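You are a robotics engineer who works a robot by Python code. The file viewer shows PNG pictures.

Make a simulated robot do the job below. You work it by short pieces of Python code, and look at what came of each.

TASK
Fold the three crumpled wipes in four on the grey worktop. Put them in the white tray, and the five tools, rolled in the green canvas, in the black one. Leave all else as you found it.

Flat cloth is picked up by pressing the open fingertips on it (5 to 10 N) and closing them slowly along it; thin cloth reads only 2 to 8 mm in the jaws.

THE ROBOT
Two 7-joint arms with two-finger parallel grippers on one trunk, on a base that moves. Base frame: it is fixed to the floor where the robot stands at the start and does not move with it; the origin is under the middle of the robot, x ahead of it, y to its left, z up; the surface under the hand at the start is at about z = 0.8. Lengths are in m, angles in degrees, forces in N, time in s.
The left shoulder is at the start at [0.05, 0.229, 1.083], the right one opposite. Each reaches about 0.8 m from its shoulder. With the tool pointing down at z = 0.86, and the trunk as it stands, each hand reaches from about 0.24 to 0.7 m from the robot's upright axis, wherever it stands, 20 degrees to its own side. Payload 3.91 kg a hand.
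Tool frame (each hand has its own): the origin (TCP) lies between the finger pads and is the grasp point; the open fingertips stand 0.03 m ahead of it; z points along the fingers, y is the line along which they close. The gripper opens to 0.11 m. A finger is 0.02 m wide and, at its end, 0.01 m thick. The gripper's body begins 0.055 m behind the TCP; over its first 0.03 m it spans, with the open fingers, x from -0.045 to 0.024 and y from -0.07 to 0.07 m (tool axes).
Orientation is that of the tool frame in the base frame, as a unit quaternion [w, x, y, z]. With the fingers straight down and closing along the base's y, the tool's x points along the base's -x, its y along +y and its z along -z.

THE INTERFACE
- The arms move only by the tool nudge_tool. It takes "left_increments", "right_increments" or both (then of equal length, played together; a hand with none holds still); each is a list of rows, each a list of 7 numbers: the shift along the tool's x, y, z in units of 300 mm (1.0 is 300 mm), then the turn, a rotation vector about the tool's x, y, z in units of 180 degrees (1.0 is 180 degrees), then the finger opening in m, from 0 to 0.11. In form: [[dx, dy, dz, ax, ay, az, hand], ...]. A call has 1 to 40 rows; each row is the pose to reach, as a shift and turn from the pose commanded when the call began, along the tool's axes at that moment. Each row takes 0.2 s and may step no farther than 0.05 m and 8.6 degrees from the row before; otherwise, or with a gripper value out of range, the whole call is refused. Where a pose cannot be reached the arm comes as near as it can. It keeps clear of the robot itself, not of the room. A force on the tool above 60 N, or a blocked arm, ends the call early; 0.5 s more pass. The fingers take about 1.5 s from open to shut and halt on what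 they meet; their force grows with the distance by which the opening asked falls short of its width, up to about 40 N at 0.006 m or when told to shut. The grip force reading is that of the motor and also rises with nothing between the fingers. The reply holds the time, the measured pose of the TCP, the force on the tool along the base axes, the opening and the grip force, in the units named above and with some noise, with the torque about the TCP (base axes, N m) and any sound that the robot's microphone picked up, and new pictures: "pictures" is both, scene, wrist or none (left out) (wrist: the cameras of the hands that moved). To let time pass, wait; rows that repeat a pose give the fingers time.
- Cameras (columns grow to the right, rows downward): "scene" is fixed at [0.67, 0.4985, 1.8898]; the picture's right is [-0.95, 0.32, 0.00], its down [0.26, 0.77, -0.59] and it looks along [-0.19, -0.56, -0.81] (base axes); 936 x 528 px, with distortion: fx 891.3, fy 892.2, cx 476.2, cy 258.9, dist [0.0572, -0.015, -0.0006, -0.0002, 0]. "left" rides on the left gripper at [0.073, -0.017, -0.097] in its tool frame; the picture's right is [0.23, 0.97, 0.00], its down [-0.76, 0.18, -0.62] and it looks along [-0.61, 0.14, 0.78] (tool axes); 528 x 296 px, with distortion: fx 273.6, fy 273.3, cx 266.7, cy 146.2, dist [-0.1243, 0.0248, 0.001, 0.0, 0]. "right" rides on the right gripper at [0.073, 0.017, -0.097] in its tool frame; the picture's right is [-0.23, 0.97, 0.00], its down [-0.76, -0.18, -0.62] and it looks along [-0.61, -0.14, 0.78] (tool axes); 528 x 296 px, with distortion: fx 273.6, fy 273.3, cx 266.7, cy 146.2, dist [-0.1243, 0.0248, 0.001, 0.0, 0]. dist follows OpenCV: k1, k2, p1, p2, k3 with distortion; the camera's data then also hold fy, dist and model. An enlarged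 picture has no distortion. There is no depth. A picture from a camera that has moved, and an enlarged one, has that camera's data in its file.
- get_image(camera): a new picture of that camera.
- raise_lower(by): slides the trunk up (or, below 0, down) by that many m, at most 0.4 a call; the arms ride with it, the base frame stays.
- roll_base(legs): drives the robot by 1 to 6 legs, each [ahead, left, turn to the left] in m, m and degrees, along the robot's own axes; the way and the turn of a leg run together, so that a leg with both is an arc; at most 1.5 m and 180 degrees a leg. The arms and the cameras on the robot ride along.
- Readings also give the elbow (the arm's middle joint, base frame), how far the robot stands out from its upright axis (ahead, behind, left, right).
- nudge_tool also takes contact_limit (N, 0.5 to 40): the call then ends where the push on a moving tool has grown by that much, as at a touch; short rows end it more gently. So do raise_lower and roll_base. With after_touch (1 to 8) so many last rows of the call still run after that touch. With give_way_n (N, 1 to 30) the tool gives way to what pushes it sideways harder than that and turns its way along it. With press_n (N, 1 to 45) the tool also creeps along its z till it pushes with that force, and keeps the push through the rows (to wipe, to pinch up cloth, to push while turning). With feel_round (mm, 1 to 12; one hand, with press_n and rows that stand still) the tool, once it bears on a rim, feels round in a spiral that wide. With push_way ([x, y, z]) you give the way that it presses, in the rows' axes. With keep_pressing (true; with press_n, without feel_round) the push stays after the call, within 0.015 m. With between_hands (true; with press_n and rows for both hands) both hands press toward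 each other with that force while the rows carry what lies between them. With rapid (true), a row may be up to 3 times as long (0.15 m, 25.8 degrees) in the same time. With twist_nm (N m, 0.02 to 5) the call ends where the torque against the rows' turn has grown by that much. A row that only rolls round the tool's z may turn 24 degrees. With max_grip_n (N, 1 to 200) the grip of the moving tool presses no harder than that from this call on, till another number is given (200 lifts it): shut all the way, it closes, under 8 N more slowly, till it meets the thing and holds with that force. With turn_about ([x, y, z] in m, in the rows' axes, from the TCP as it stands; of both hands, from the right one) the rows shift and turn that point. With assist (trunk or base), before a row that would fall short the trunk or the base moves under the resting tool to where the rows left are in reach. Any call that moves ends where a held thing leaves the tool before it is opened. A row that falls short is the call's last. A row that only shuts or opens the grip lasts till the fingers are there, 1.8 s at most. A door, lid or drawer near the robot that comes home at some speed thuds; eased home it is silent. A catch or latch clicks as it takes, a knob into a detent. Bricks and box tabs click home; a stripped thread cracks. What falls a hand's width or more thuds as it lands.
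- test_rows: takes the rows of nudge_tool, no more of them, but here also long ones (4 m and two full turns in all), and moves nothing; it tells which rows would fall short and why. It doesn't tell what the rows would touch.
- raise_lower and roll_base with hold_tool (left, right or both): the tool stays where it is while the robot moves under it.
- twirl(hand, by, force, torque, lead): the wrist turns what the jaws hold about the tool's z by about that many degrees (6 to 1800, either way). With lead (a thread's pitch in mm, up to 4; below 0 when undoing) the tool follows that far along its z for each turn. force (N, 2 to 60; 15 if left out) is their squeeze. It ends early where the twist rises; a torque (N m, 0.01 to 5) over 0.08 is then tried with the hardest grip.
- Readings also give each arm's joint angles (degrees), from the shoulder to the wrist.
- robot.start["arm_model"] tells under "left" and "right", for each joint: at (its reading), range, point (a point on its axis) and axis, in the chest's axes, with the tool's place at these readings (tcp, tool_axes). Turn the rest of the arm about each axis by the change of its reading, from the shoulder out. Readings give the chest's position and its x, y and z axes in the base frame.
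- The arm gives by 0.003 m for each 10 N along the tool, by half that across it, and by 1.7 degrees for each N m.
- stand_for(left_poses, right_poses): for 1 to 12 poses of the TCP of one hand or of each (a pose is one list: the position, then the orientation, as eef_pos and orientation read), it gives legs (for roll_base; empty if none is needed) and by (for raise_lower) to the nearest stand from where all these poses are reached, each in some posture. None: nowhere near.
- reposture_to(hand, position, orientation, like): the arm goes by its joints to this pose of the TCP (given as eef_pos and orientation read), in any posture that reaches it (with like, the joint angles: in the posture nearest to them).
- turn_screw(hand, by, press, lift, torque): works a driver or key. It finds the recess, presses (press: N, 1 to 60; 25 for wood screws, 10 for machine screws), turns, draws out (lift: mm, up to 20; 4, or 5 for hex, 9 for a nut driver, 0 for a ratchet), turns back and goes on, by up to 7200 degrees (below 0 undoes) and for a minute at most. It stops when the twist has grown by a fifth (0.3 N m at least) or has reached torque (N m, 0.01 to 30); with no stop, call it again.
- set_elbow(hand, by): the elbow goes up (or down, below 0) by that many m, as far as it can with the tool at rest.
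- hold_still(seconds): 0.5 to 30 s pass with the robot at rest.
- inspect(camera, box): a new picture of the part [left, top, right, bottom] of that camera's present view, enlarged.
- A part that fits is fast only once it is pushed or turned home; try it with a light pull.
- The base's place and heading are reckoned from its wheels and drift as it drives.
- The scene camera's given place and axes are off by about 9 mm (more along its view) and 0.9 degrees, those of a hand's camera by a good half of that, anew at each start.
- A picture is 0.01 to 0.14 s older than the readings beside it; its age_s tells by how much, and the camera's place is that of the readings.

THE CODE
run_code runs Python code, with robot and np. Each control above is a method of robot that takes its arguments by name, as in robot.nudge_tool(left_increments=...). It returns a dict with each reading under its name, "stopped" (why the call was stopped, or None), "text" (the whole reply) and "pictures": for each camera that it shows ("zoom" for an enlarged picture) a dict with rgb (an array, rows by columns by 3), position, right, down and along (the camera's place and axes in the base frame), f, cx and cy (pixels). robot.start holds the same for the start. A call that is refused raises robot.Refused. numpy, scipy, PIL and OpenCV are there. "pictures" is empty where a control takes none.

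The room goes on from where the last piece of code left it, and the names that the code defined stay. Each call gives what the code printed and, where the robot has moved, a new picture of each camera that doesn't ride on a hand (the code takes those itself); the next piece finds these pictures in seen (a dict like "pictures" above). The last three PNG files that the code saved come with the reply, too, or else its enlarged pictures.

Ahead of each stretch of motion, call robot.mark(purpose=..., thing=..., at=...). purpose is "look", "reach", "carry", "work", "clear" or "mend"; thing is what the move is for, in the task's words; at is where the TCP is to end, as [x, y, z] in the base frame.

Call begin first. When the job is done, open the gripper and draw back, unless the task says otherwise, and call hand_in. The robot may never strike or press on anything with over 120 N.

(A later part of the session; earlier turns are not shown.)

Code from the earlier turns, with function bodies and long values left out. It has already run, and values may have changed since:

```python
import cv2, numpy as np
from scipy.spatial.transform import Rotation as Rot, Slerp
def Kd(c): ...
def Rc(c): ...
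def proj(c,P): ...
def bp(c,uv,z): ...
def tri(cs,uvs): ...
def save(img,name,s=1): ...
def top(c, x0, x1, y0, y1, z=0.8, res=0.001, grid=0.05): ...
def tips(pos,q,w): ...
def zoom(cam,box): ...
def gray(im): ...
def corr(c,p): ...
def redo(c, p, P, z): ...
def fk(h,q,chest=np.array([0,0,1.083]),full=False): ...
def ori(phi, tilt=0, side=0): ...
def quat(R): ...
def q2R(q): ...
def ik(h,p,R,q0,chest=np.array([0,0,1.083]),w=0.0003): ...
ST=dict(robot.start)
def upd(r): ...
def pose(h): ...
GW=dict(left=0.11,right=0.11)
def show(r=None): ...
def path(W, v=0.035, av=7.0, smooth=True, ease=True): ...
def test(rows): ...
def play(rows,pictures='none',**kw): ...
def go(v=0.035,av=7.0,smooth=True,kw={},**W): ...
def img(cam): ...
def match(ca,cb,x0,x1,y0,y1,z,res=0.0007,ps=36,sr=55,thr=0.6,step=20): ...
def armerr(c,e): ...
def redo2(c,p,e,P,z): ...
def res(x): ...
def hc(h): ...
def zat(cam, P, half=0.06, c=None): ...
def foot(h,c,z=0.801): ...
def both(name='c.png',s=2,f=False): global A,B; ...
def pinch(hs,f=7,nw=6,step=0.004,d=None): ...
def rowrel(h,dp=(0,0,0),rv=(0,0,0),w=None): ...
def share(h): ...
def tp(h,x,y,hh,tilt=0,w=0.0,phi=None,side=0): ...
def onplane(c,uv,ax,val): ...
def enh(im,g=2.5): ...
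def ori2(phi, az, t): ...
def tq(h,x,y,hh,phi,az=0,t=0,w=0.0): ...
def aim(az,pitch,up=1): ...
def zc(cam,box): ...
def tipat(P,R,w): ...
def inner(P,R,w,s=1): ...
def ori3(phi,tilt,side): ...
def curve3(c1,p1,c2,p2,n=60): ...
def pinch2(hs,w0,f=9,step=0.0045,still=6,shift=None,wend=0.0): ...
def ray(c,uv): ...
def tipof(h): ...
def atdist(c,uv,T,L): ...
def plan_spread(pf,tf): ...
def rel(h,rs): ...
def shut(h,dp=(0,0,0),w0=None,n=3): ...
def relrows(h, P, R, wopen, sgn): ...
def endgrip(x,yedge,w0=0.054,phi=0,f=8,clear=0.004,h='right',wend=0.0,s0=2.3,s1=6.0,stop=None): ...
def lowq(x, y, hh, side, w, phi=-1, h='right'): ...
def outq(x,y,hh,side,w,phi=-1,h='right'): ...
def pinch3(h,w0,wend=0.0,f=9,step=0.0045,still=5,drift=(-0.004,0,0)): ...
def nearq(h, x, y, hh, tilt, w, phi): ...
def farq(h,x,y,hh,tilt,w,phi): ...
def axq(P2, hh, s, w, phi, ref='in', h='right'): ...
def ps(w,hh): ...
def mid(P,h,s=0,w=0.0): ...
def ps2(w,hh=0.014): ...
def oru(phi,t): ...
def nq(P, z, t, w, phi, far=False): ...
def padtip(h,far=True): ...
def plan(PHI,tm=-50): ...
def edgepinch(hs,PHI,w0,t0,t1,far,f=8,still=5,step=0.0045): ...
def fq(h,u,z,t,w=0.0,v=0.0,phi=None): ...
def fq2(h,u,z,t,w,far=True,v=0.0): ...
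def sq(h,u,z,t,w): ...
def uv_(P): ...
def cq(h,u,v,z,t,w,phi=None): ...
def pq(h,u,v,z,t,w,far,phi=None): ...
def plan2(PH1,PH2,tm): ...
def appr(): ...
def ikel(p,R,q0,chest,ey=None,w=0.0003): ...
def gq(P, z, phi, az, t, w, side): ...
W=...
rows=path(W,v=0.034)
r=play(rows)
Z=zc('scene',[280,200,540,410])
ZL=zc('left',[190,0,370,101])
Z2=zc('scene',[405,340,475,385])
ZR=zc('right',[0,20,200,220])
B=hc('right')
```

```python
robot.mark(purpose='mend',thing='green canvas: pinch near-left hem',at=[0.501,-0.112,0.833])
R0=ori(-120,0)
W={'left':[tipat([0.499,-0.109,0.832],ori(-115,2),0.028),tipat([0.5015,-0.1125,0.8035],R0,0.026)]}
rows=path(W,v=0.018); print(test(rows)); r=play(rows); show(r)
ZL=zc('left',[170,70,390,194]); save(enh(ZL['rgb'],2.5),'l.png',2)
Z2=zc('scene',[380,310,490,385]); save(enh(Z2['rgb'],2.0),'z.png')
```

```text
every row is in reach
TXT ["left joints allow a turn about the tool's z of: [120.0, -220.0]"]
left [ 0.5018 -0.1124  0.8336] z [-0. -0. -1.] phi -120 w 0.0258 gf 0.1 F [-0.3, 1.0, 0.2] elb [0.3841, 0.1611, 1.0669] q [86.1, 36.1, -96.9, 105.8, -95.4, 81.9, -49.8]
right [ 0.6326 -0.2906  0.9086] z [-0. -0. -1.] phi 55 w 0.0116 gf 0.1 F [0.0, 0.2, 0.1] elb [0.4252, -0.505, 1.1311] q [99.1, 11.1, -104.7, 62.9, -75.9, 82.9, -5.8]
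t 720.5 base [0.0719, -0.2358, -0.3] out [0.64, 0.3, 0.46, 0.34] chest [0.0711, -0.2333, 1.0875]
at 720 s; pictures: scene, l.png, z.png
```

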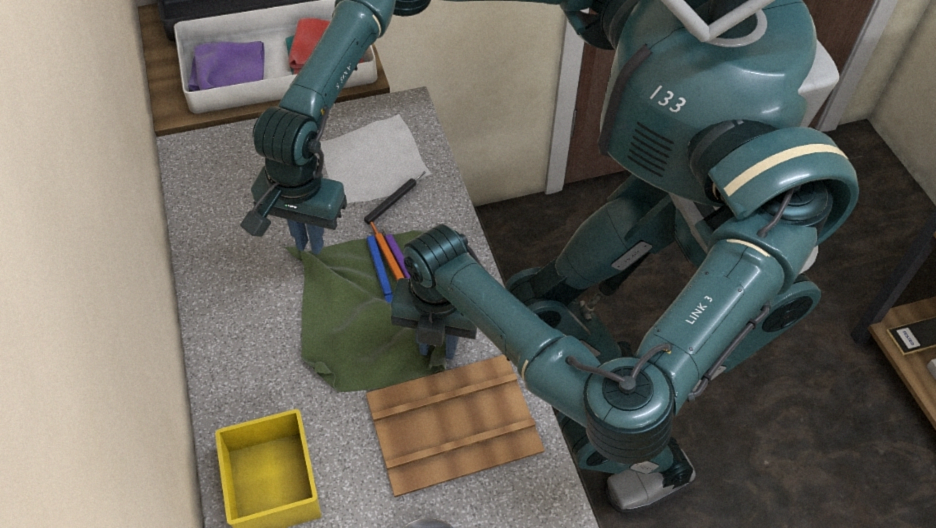

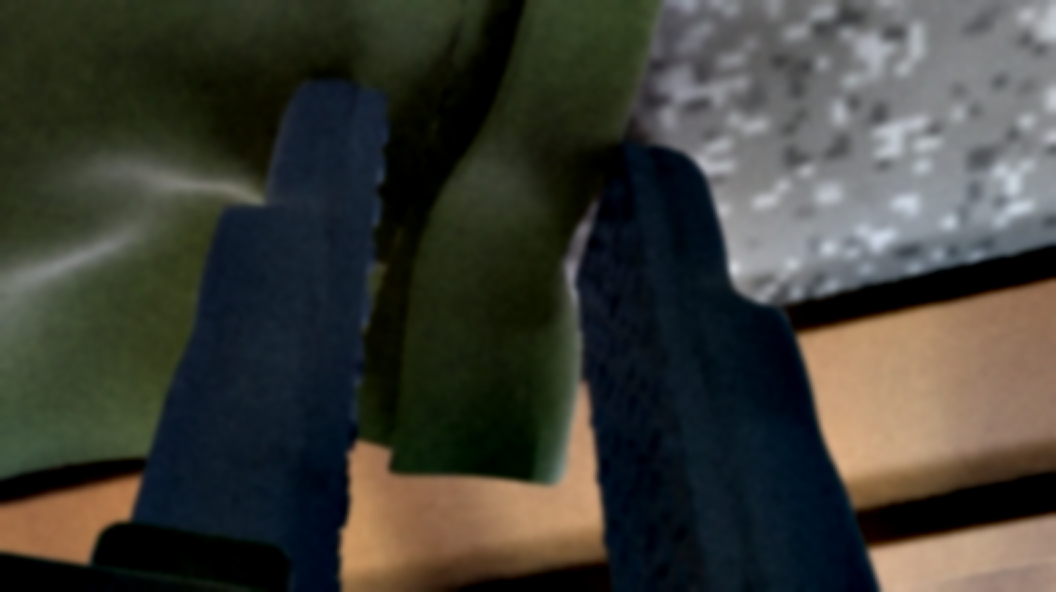

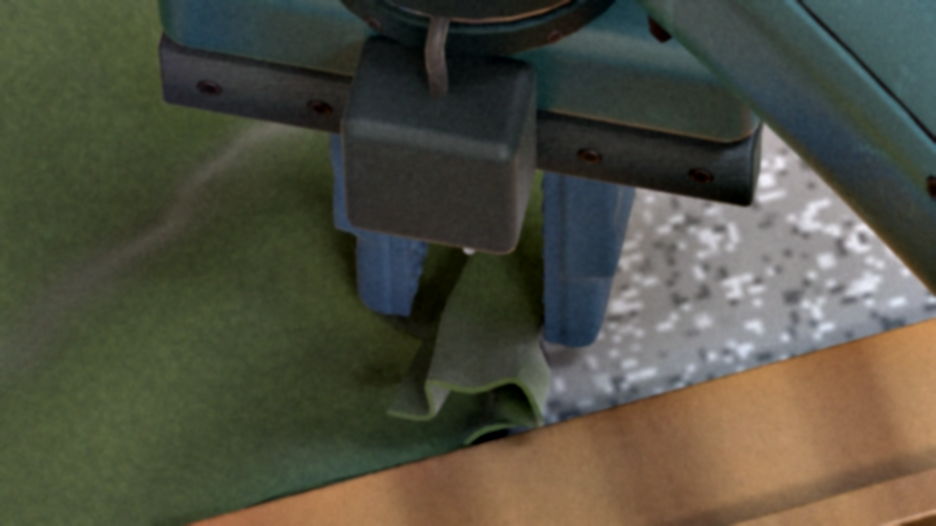

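```python
d=np.array([np.cos(np.radians(-30)),np.sin(np.radians(-30)),0])
rows=[rowrel('left',dp=d*0.002*min(1,i/2)+np.array([0,0,dz]),w=w) for i,(w,dz) in enumerate([(0.022,0),(0.018,0.0),(0.014,0.0),(0.010,0.0),(0.006,0.0),(0.0,0.0),(0.0,0.0)])]
r=upd(robot.nudge_tool(left_increments=rows,pictures='none',max_grip_n=35)); GW['left']=0.0; show(r)
if ST['left_grasp_force']>25 and ST['left_grip_width']>0.0012:
    robot.mark(purpose='mend',thing='green canvas: draw near-left corner out',at=[0.44,-0.10,0.85])
    W={'left':[tipat([0.495,-0.110,0.826],ori2(-118,-25,5),0.0),tipat([0.462,-0.103,0.828],ori2(-112,-20,15),0.0)]}
    rows=path(W,v=0.014); print(test(rows)); r=play(rows); show(r)
A=hc('left'); save(A['rgb'],'l.png',2)
Z2=zc('scene',[350,280,520,400]); save(enh(Z2['rgb'],2.0),'z.png')
B=hc('right'); save(B['rgb'],'r.png',2)
```

```text
TXT ["left joints allow a turn about the tool's z of: [120.0, -220.0]"]
left [ 0.5035 -0.1132  0.8336] z [-0. -0. -1.] phi -120 w 0.0023 gf 39.5 F [-0.6, 0.8, 0.4] elb [0.3851, 0.16, 1.0673] q [86.1, 35.9, -96.9, 105.3, -95.3, 81.9, -49.9]
right [ 0.6326 -0.2906  0.9085] z [-0. -0. -1.] phi 55 w 0.0116 gf 0.1 F [0.0, 0.5, -0.1] elb [0.4252, -0.505, 1.1311] q [99.1, 11.1, -104.7, 62.9, -75.9, 82.9, -5.8]
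t 727.1 base [0.0719, -0.2358, -0.3] out [0.64, 0.3, 0.45, 0.34] chest [0.0711, -0.2332, 1.0875]
every row is in reach
TXT ["left joints allow a turn about the tool's z of: [150.0, -220.0]"]
left [ 0.4545 -0.1007  0.8569] z [ 0.24 -0.09 -0.97] phi -112 w 0.0023 gf 39.9 F [-0.1, 0.8, -0.1] elb [0.347, 0.2089, 1.0709] q [86.5, 47.3, -96.3, 128.6, -110.9, 77.7, -27.8]
right [ 0.6327 -0.2906  0.9085] z [-0. -0. -1.] phi 55 w 0.0116 gf 0.0 F [-0.2, 0.4, 0.0] elb [0.4252, -0.505, 1.1311] q [99.1, 11.1, -104.7, 62.9, -75.9, 82.9, -5.8]
t 728.7 base [0.0719, -0.2358, -0.3] out [0.64, 0.3, 0.5, 0.34] chest [0.0711, -0.2332, 1.0875]
at 729 s; pictures: scene, l.png, z.png, r.png
```

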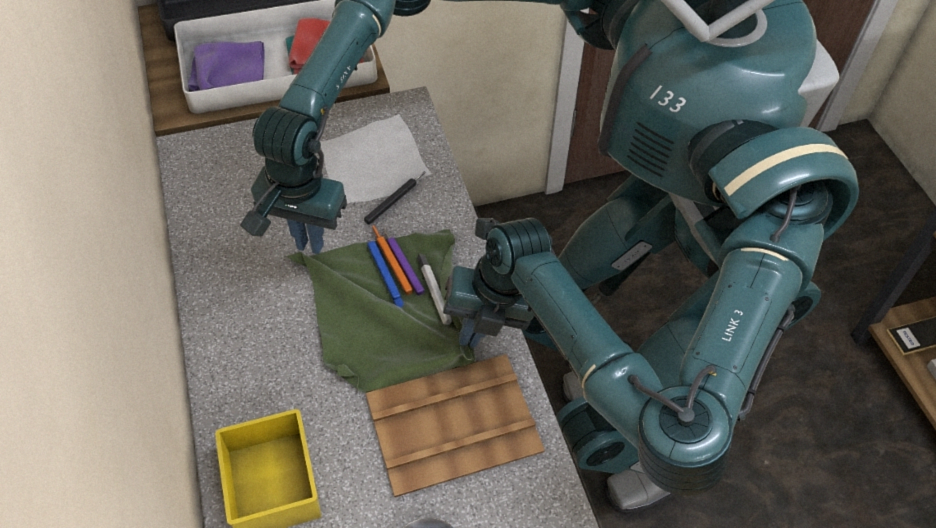

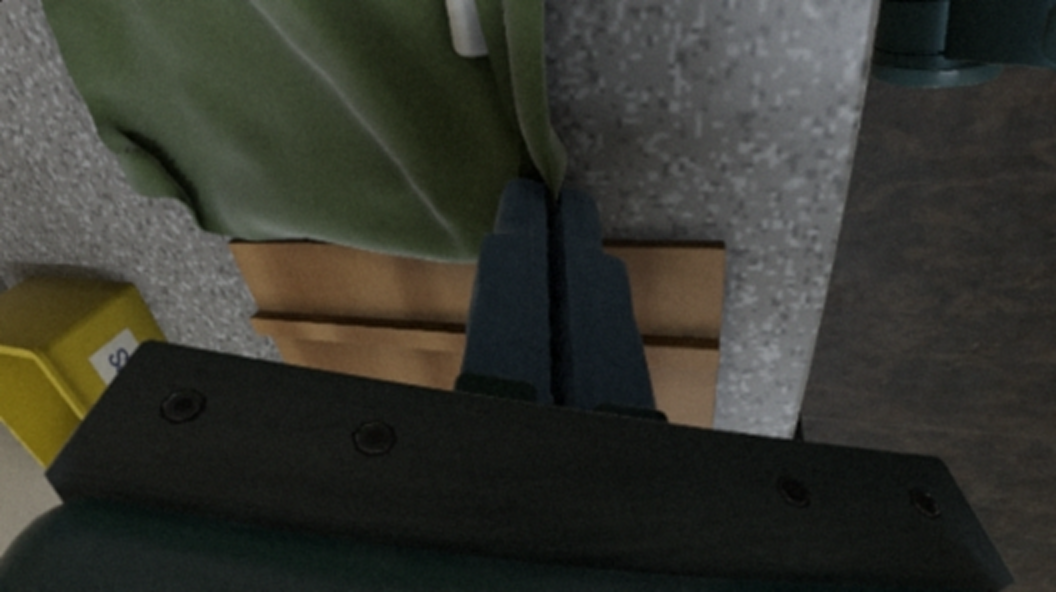

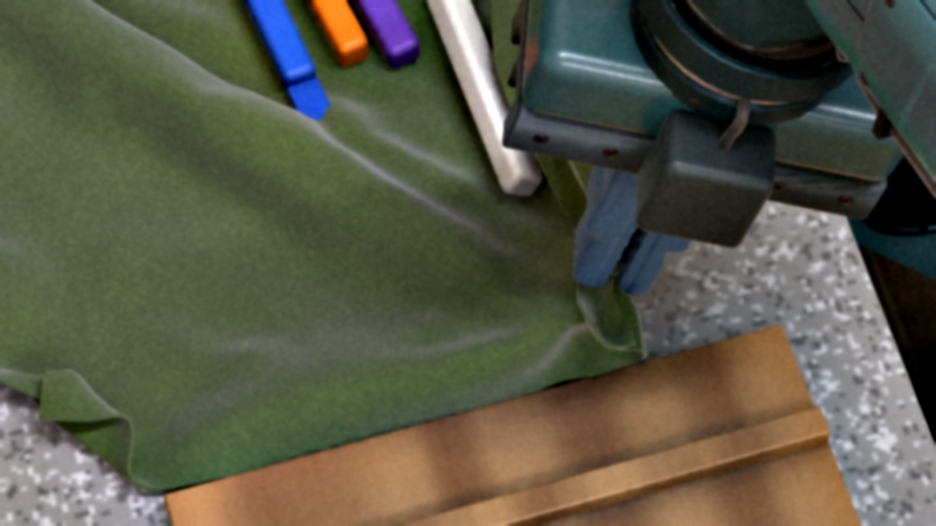

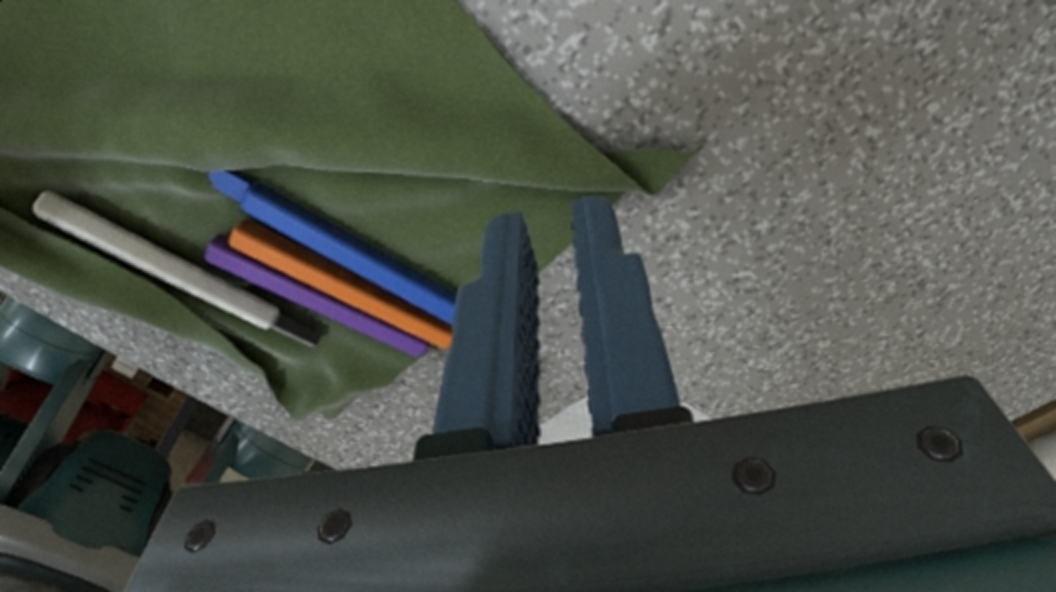

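```python
Z=zc('scene',[300,180,490,400]); 
save(top(Z,0.39,0.69,-0.45,-0.05,z=0.811,res=0.0004,grid=0.02),'t.png')
B=hc('right'); save(top(B,0.39,0.69,-0.45,-0.05,z=0.811,res=0.0004,grid=0.02),'t2.png')
```

```text
at 729 s; pictures: t.png, t2.png
```

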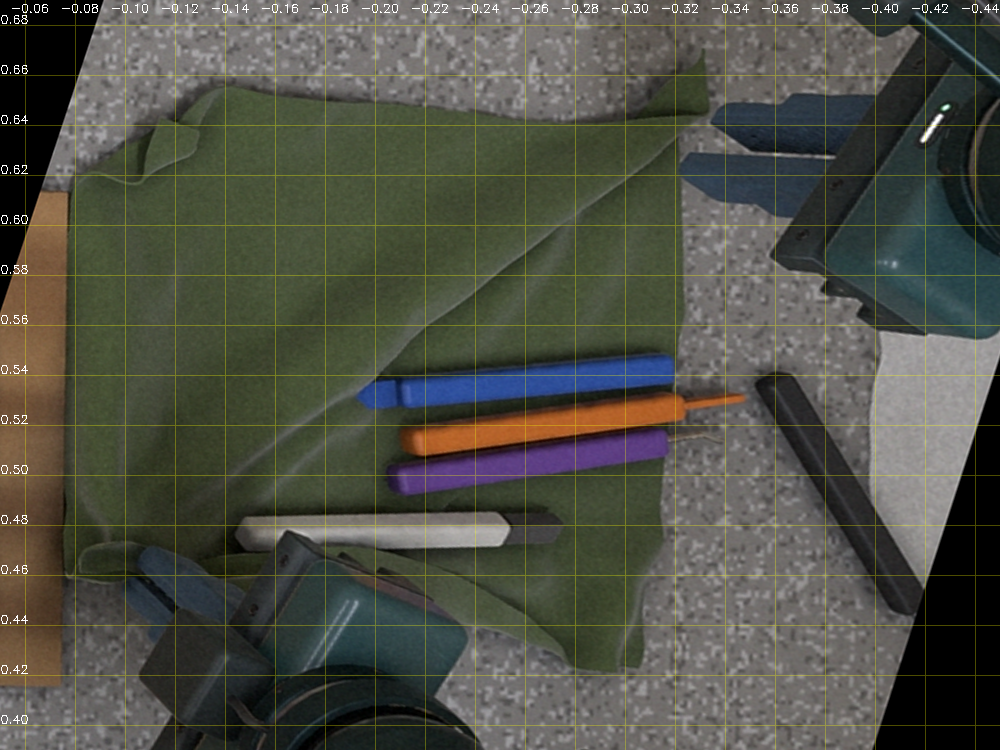

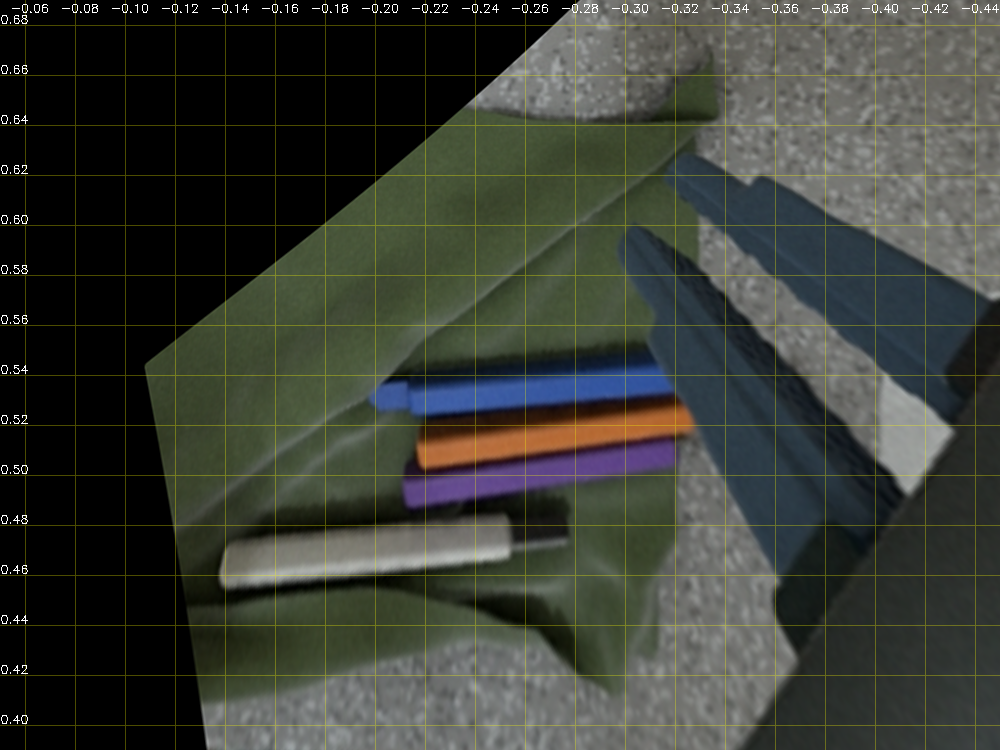

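```python
robot.mark(purpose='reach',thing='tools (purple, orange, blue) to centre on canvas',at=[0.52,-0.272,0.875])
RL=Rot.from_euler('x',-24,degrees=True).as_matrix()@ori2(-103,-10,11)
W={'left':[tipat([0.454,-0.103,0.822],Rot.from_euler('x',-12,degrees=True).as_matrix()@ori2(-108,-15,13),0.0),tipat([0.449,-0.104,0.814],RL,0.0)],
   'right':[tipat([0.56,-0.278,0.87],ori(82,0),0.04),tipat([0.521,-0.272,0.842],ori(98,0),0.054)]}
rows=path(W,v=0.028); print(test(rows)); r=play(rows); show(r)
B=hc('right'); save(foot('right',B,0.806),'r.png',2)
Z=zc('scene',[300,180,490,400]); save(Z['rgb'],'z.png')
save(top(B,0.42,0.60,-0.38,-0.14,z=0.811,res=0.00025,grid=0.02),'t2.png')
```

```text
every row is in reach
TXT ["left joints allow a turn about the tool's z of: [140.0, -200.0]", "right joints allow a turn about the tool's z of: [200.0, -140.0]"]
left [ 0.4438 -0.0911  0.8403] z [ 0.19 -0.43 -0.88] phi -104 w 0.0023 gf 39.9 F [-0.4, 0.7, 0.3] elb [0.281, 0.2599, 1.0489] q [76.7, 62.1, -92.5, 129.6, -105.6, 55.3, -31.1]
right [ 0.5201 -0.2707  0.8711] z [ 0.  0. -1.] phi 98 w 0.0536 gf 0.1 F [0.2, 0.4, 0.0] elb [0.417, -0.5471, 1.125] q [98.1, 19.0, -104.9, 94.5, -83.3, 77.2, -24.4]
t 730.8 base [0.0719, -0.2358, -0.3] out [0.51, 0.3, 0.55, 0.37] chest [0.0711, -0.2333, 1.0875]
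at 731 s; pictures: scene, r.png, z.png, t2.png
```

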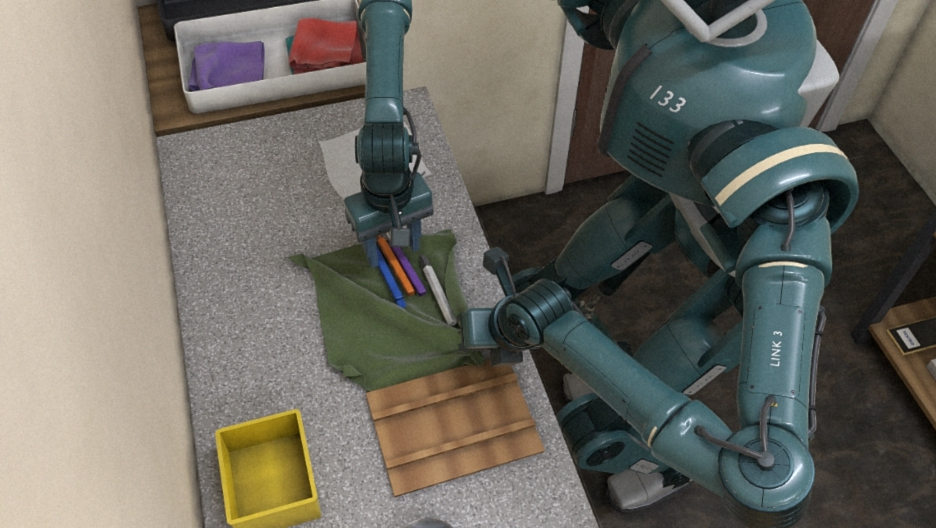

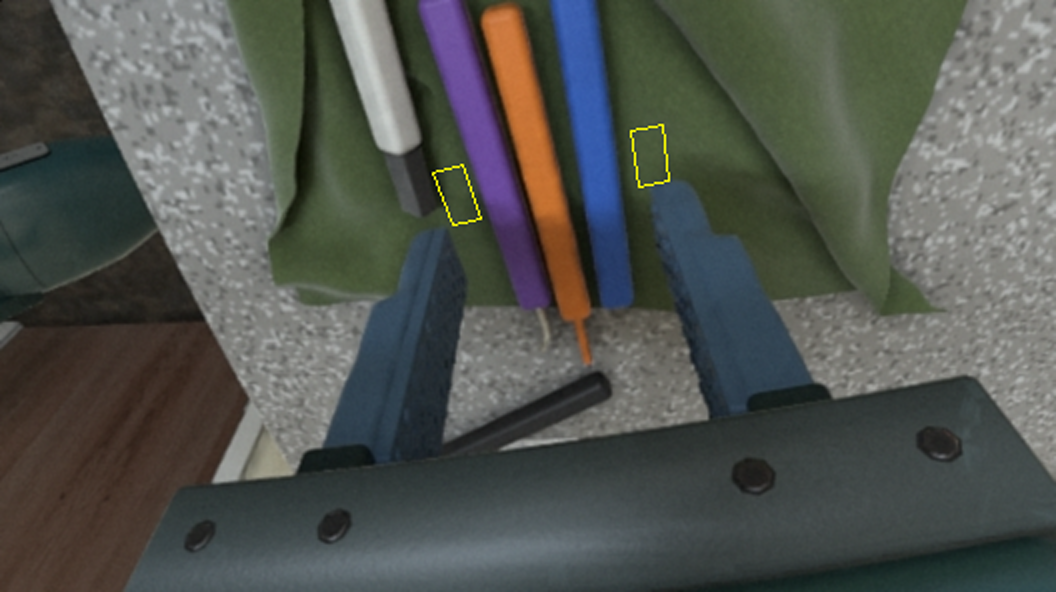

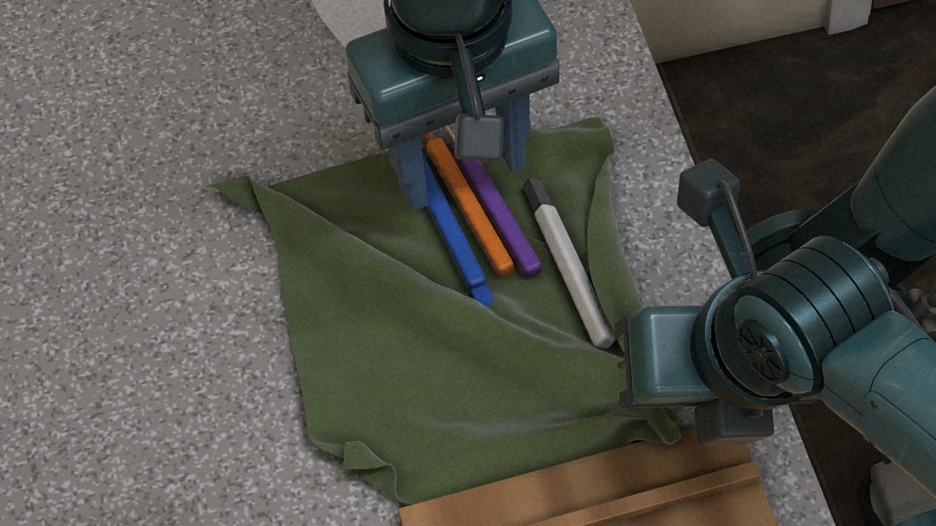

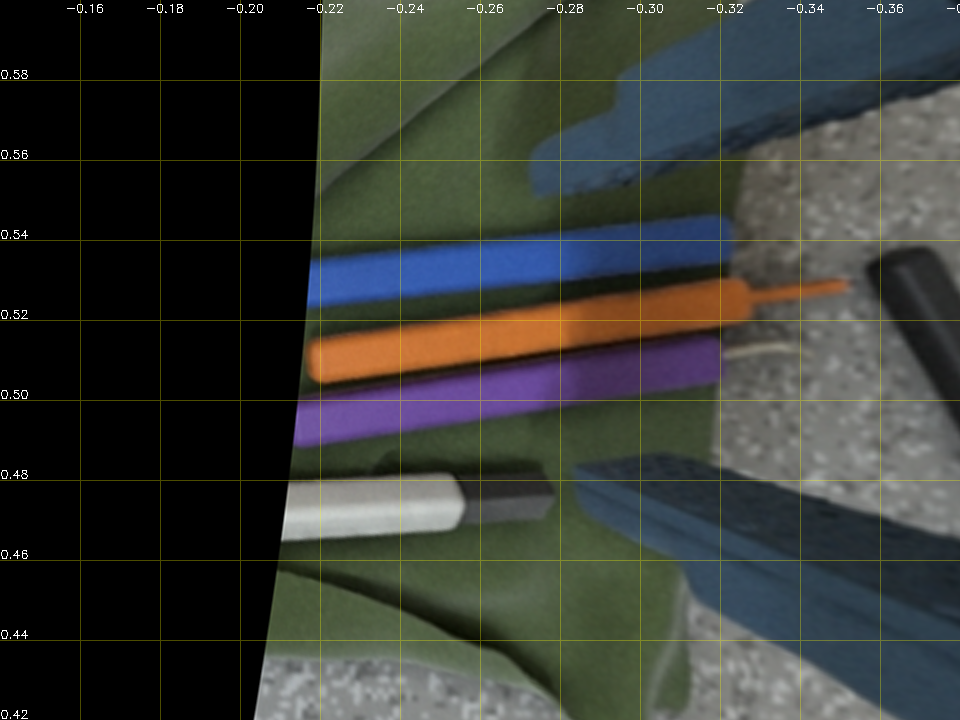

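```python
R0=ori(98,0)
W={'right':[tipat([0.5205,-0.271,0.8075],R0,0.053)]}
rows=path(W,v=0.016); r=play(rows); 
print(ST['right_wrist_force'],tipof('right'))
rows=[rowrel('right',w=w) for w in (0.048,0.044,0.040,0.036,0.028,0.028)]
r=upd(robot.nudge_tool(right_increments=rows,pictures='none',max_grip_n=12)); GW['right']=0.028; show(r)
B=hc('right'); save(B['rgb'],'r.png',2)
Z=zc('scene',[340,215,460,320]); save(Z['rgb'],'z.png')
```

```text
[0.1, 0.6, 0.1] [ 0.5209 -0.2707  0.8078]
TXT ["right joints allow a turn about the tool's z of: [200.0, -140.0]"]
left [ 0.4439 -0.0911  0.8402] z [ 0.19 -0.43 -0.88] phi -104 w 0.0023 gf 40.1 F [-0.6, 0.8, 0.3] elb [0.2818, 0.2589, 1.0489] q [76.8, 62.1, -92.5, 129.6, -105.6, 55.4, -31.0]
right [ 0.5207 -0.2716  0.8379] z [ 0.  0. -1.] phi 98 w 0.0342 gf 10.9 F [0.1, 0.5, 0.0] elb [0.4189, -0.543, 1.1101] q [95.5, 18.3, -107.8, 93.5, -85.7, 73.6, -24.2]
t 738.4 base [0.0719, -0.2358, -0.3] out [0.51, 0.3, 0.55, 0.37] chest [0.0712, -0.2332, 1.0876]
at 740 s; pictures: scene, r.png, z.png
```

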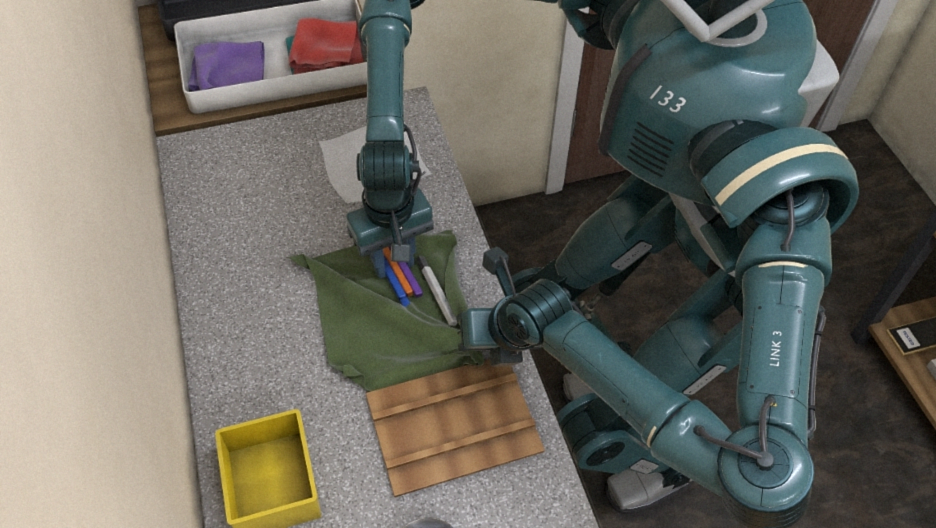

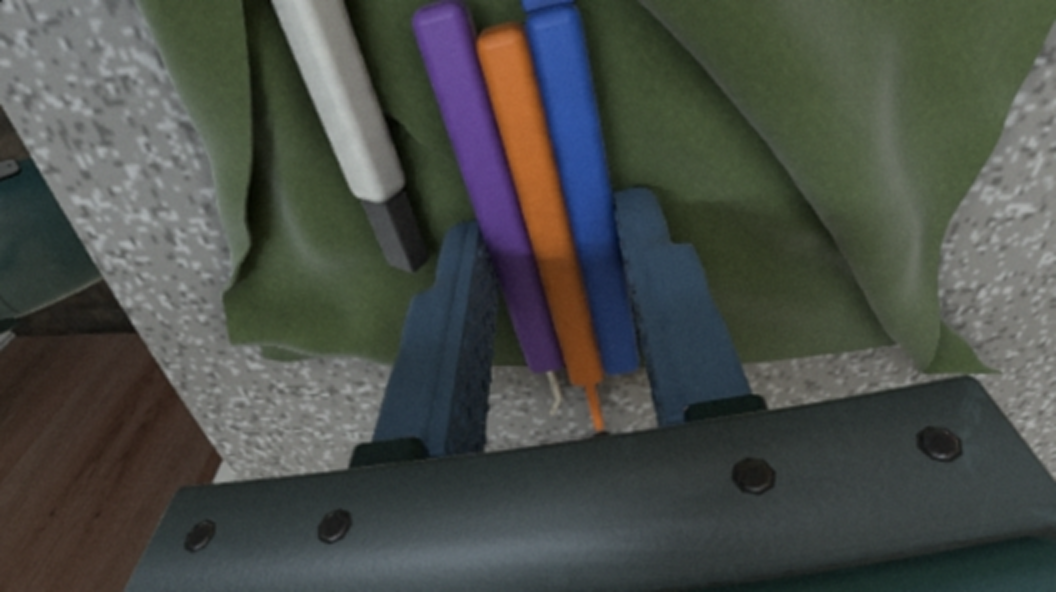

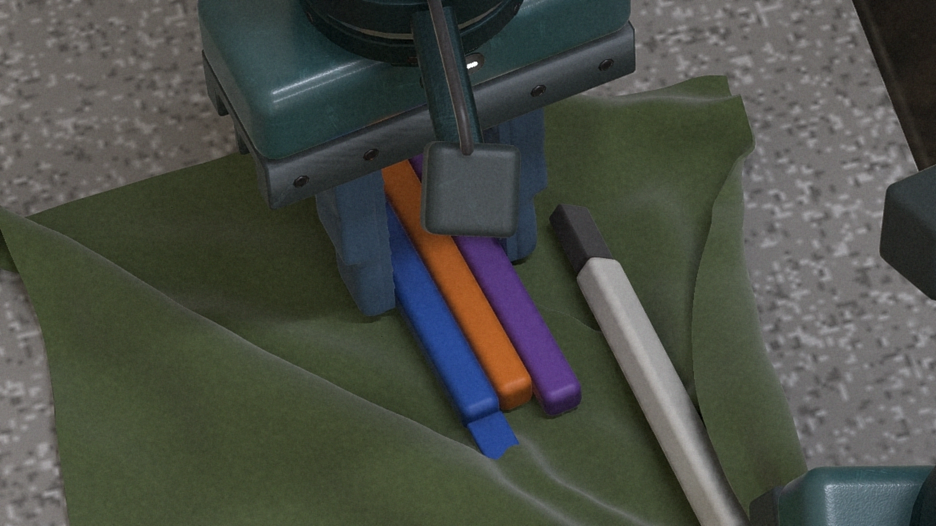

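```python
robot.mark(purpose='carry',thing='tools (purple, orange, blue) to middle of canvas',at=[0.519,-0.199,0.838])
W={'right':[tipat([0.521,-0.275,0.822],ori(98,0),0.028),tipat([0.520,-0.24,0.829],ori(92,0),0.028),tipat([0.519,-0.201,0.823],ori(85,0),0.028),tipat([0.519,-0.199,0.8085],ori(85,0),0.028)]}
rows=path(W,v=0.014); print(test(rows)); r=play(rows); show(r)
B=hc('right'); save(B['rgb'],'r.png',2)
Z=zc('scene',[300,180,490,400]); save(Z['rgb'],'z.png')
```

```text
every row is in reach
TXT ["right joints allow a turn about the tool's z of: [180.0, -160.0]"]
left [ 0.4429 -0.0912  0.8404] z [ 0.19 -0.42 -0.89] phi -104 w 0.0023 gf 39.7 F [-0.1, 0.7, -0.5] elb [0.2818, 0.2589, 1.0489] q [76.7, 62.1, -92.6, 129.6, -105.7, 55.3, -31.0]
right [ 0.5182 -0.1977  0.8457] z [-0.02  0.   -1.  ] phi 85 w 0.0345 gf 10.8 F [-3.2, -0.4, 15.1] elb [0.43, -0.4749, 1.1061] q [94.4, 5.7, -105.3, 82.8, -82.6, 76.0, -10.0]
t 743.0 base [0.0719, -0.2358, -0.3] out [0.51, 0.3, 0.55, 0.3] chest [0.0702, -0.2332, 1.0879]
at 744 s; pictures: scene, r.png, z.png
```

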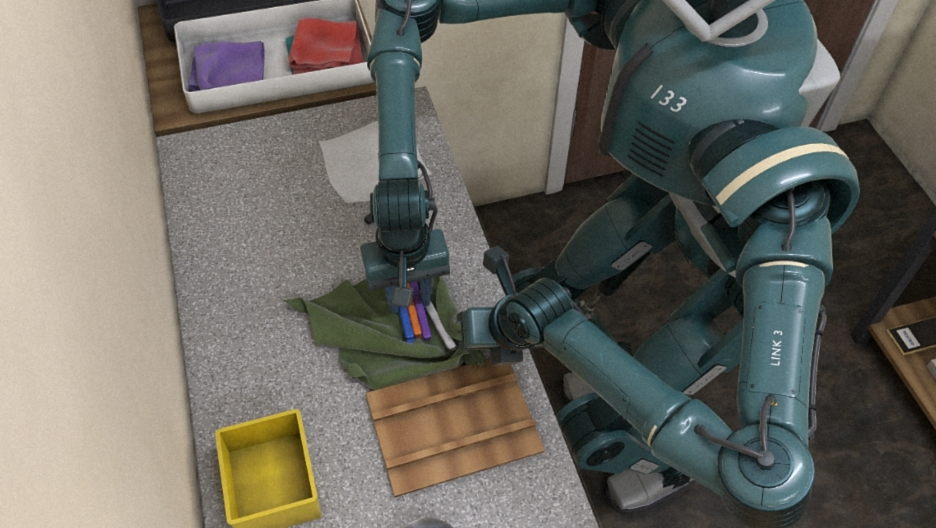

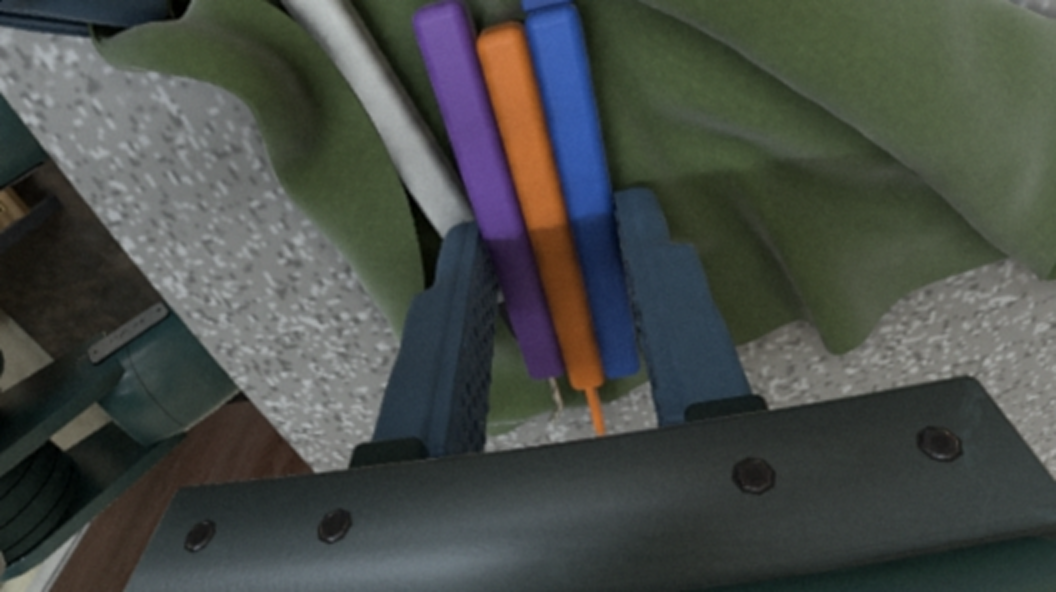

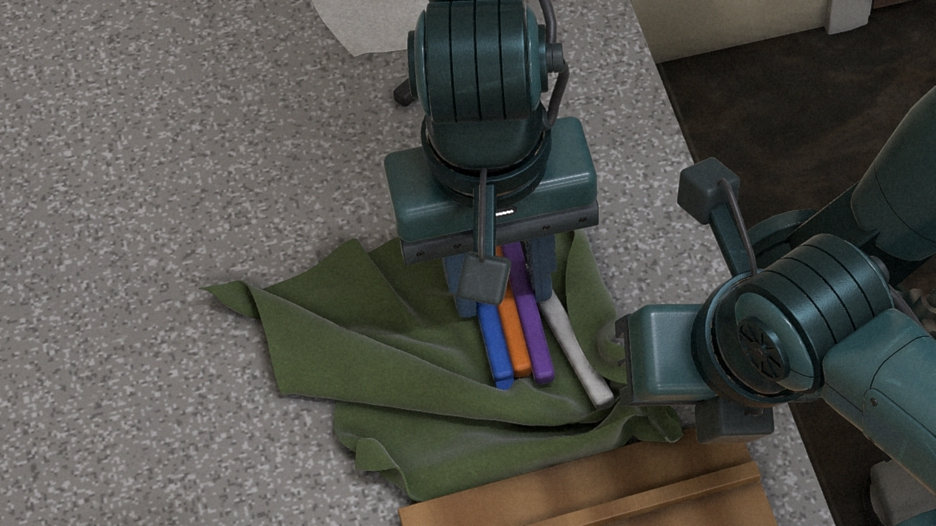

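```python
Z=zc('scene',[365,290,455,360]); save(enh(Z['rgb'],1.8),'z.png')
ZR=zc('right',[190,110,390,222]); save(enh(ZR['rgb'],1.8),'r.png',2)
A=hc('left'); save(A['rgb'],'l.png',2)
```

```text
at 749 s; pictures: z.png, r.png, l.png
```

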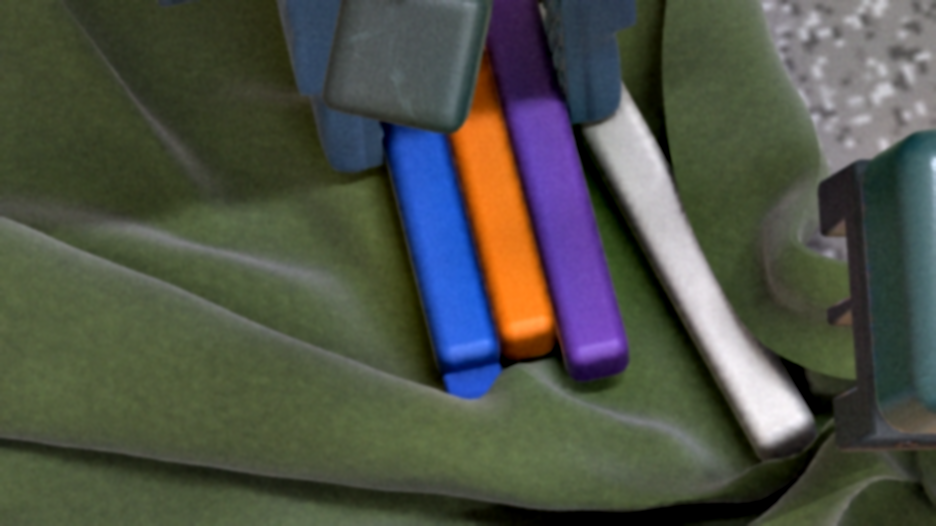

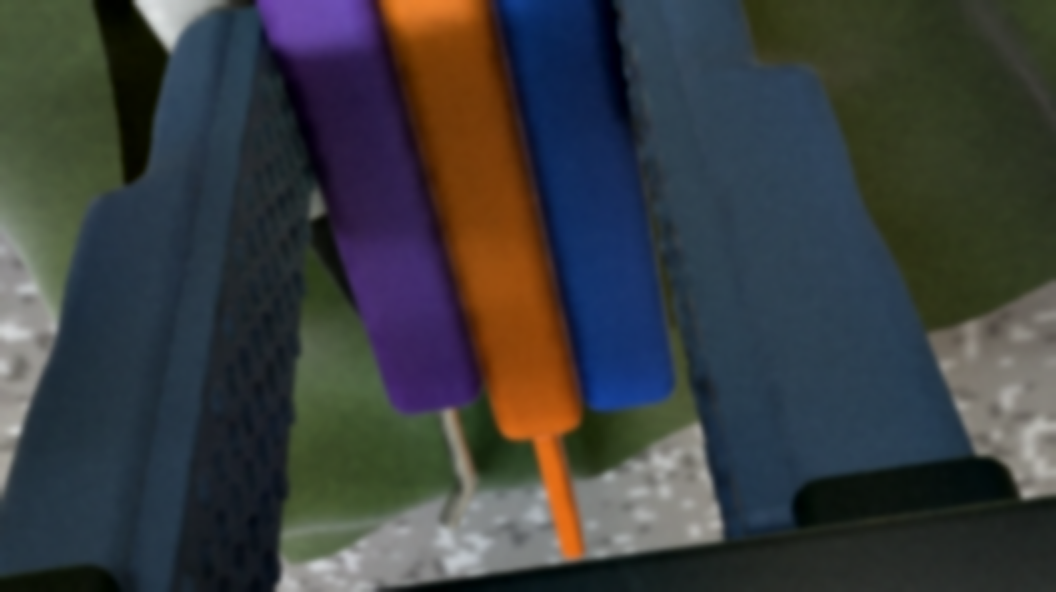

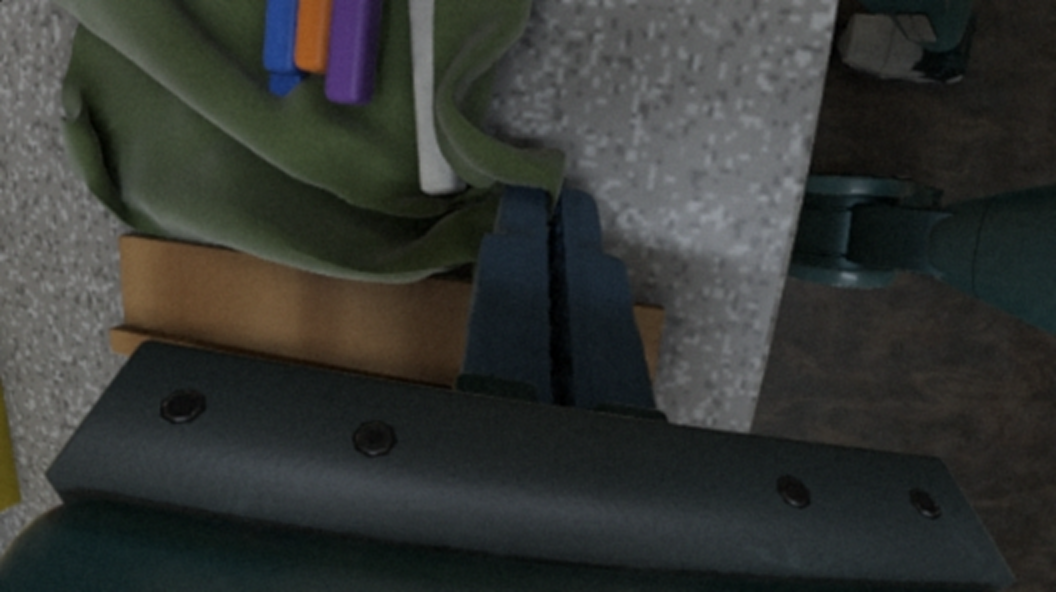

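```python
robot.mark(purpose='mend',thing='tools: draw blue blade out of the canvas',at=[0.525,-0.30,0.86])
W={'right':[tipat([0.519,-0.205,0.825],ori(86,0),0.028),tipat([0.521,-0.25,0.829],ori(90,0),0.028),tipat([0.524,-0.29,0.832],ori(92,0),0.028)]}
rows=path(W,v=0.016); print(test(rows)); r=play(rows); show(r)
B=hc('right'); save(B['rgb'],'r.png',2)
Z=zc('scene',[300,180,490,400]); save(Z['rgb'],'z.png')
```

```text
every row is in reach
TXT ["right joints allow a turn about the tool's z of: [190.0, -150.0]"]
left [ 0.4436 -0.0915  0.8407] z [ 0.19 -0.42 -0.89] phi -104 w 0.0023 gf 40.4 F [0.2, 0.3, 0.0] elb [0.2819, 0.2589, 1.0502] q [76.8, 62.0, -92.5, 129.6, -105.6, 55.4, -31.0]
right [ 0.5248 -0.2914  0.8553] z [ 0.01 -0.   -1.  ] phi 92 w 0.0342 gf 10.8 F [-0.1, 0.8, -0.2] elb [0.4131, -0.5599, 1.122] q [97.9, 21.7, -107.6, 95.8, -84.9, 74.6, -19.6]
t 751.9 base [0.0719, -0.2358, -0.3] out [0.51, 0.3, 0.55, 0.39] chest [0.0714, -0.2332, 1.0877]
at 754 s; pictures: scene, r.png, z.png
```

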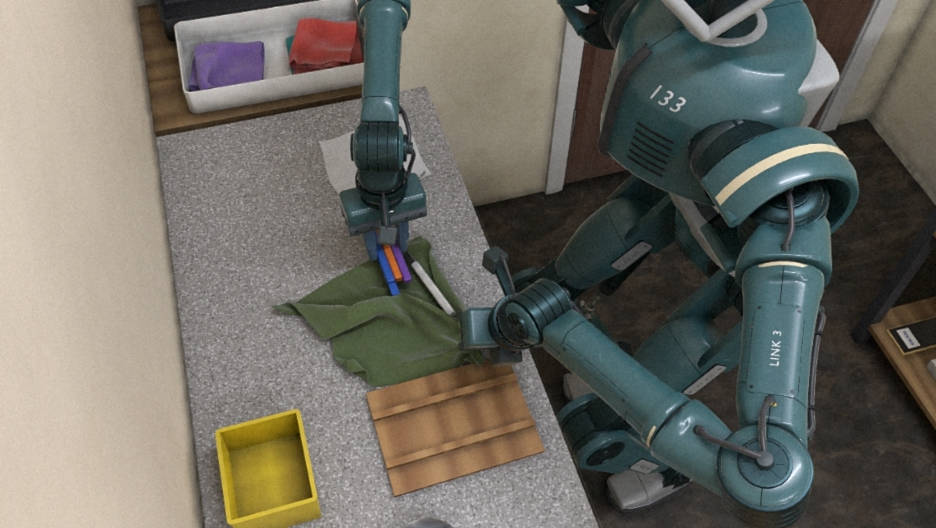

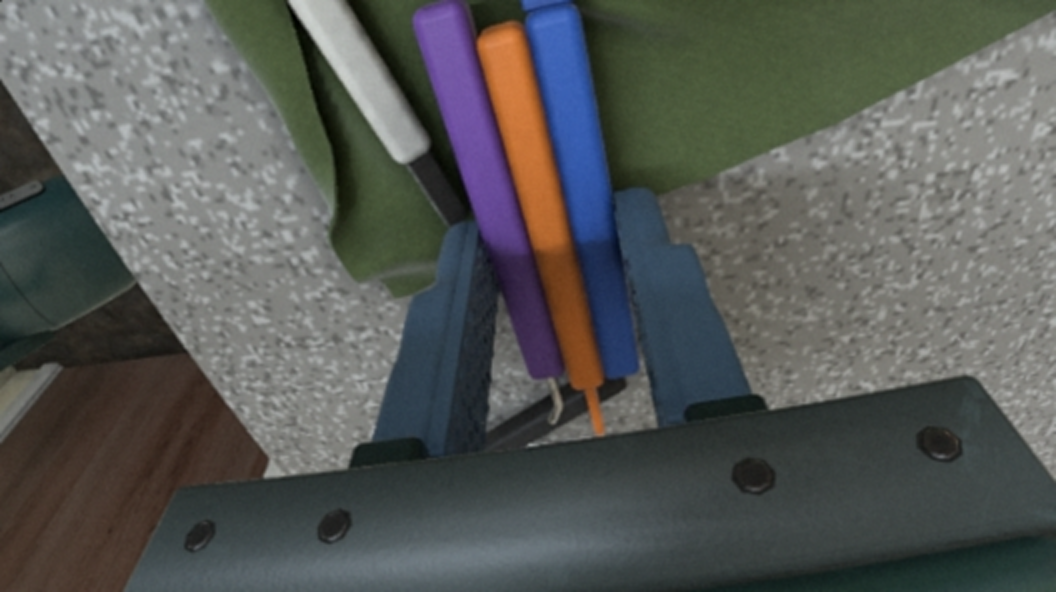

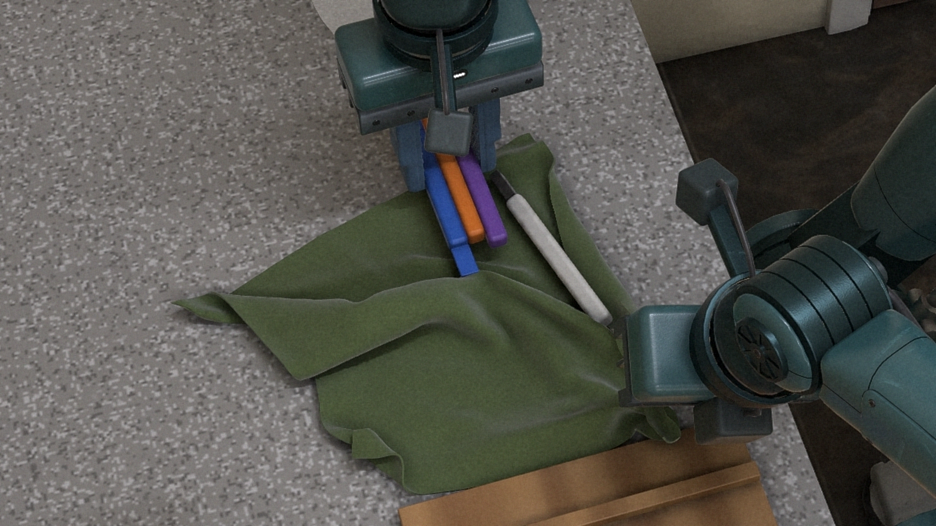

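```python
W={'right':[tipat([0.526,-0.315,0.832],ori(92,0),0.028),tipat([0.535,-0.345,0.838],ori(92,0),0.028)]}
rows=path(W,v=0.016); r=play(rows); show(r)
Z=zc('scene',[290,170,490,400]); save(Z['rgb'],'z.png')
Z=zc('scene',[350,240,430,300]); save(Z['rgb'],'z2.png')
```

```text
TXT ["right joints allow a turn about the tool's z of: [200.0, -140.0]"]
left [ 0.4436 -0.0915  0.8407] z [ 0.19 -0.43 -0.88] phi -104 w 0.0023 gf 39.7 F [-0.1, 0.4, 0.2] elb [0.2819, 0.2589, 1.0502] q [76.8, 62.0, -92.5, 129.6, -105.6, 55.4, -31.0]
right [ 0.5347 -0.3447  0.8678] z [ 0.  0. -1.] phi 92 w 0.0342 gf 10.8 F [0.0, 0.4, 0.0] elb [0.395, -0.6028, 1.1263] q [99.1, 30.1, -107.4, 97.7, -83.7, 76.2, -26.8]
t 757.0 base [0.0719, -0.2358, -0.3] out [0.52, 0.3, 0.55, 0.43] chest [0.0714, -0.2333, 1.0877]
at 758 s; pictures: scene, z.png, z2.png
```

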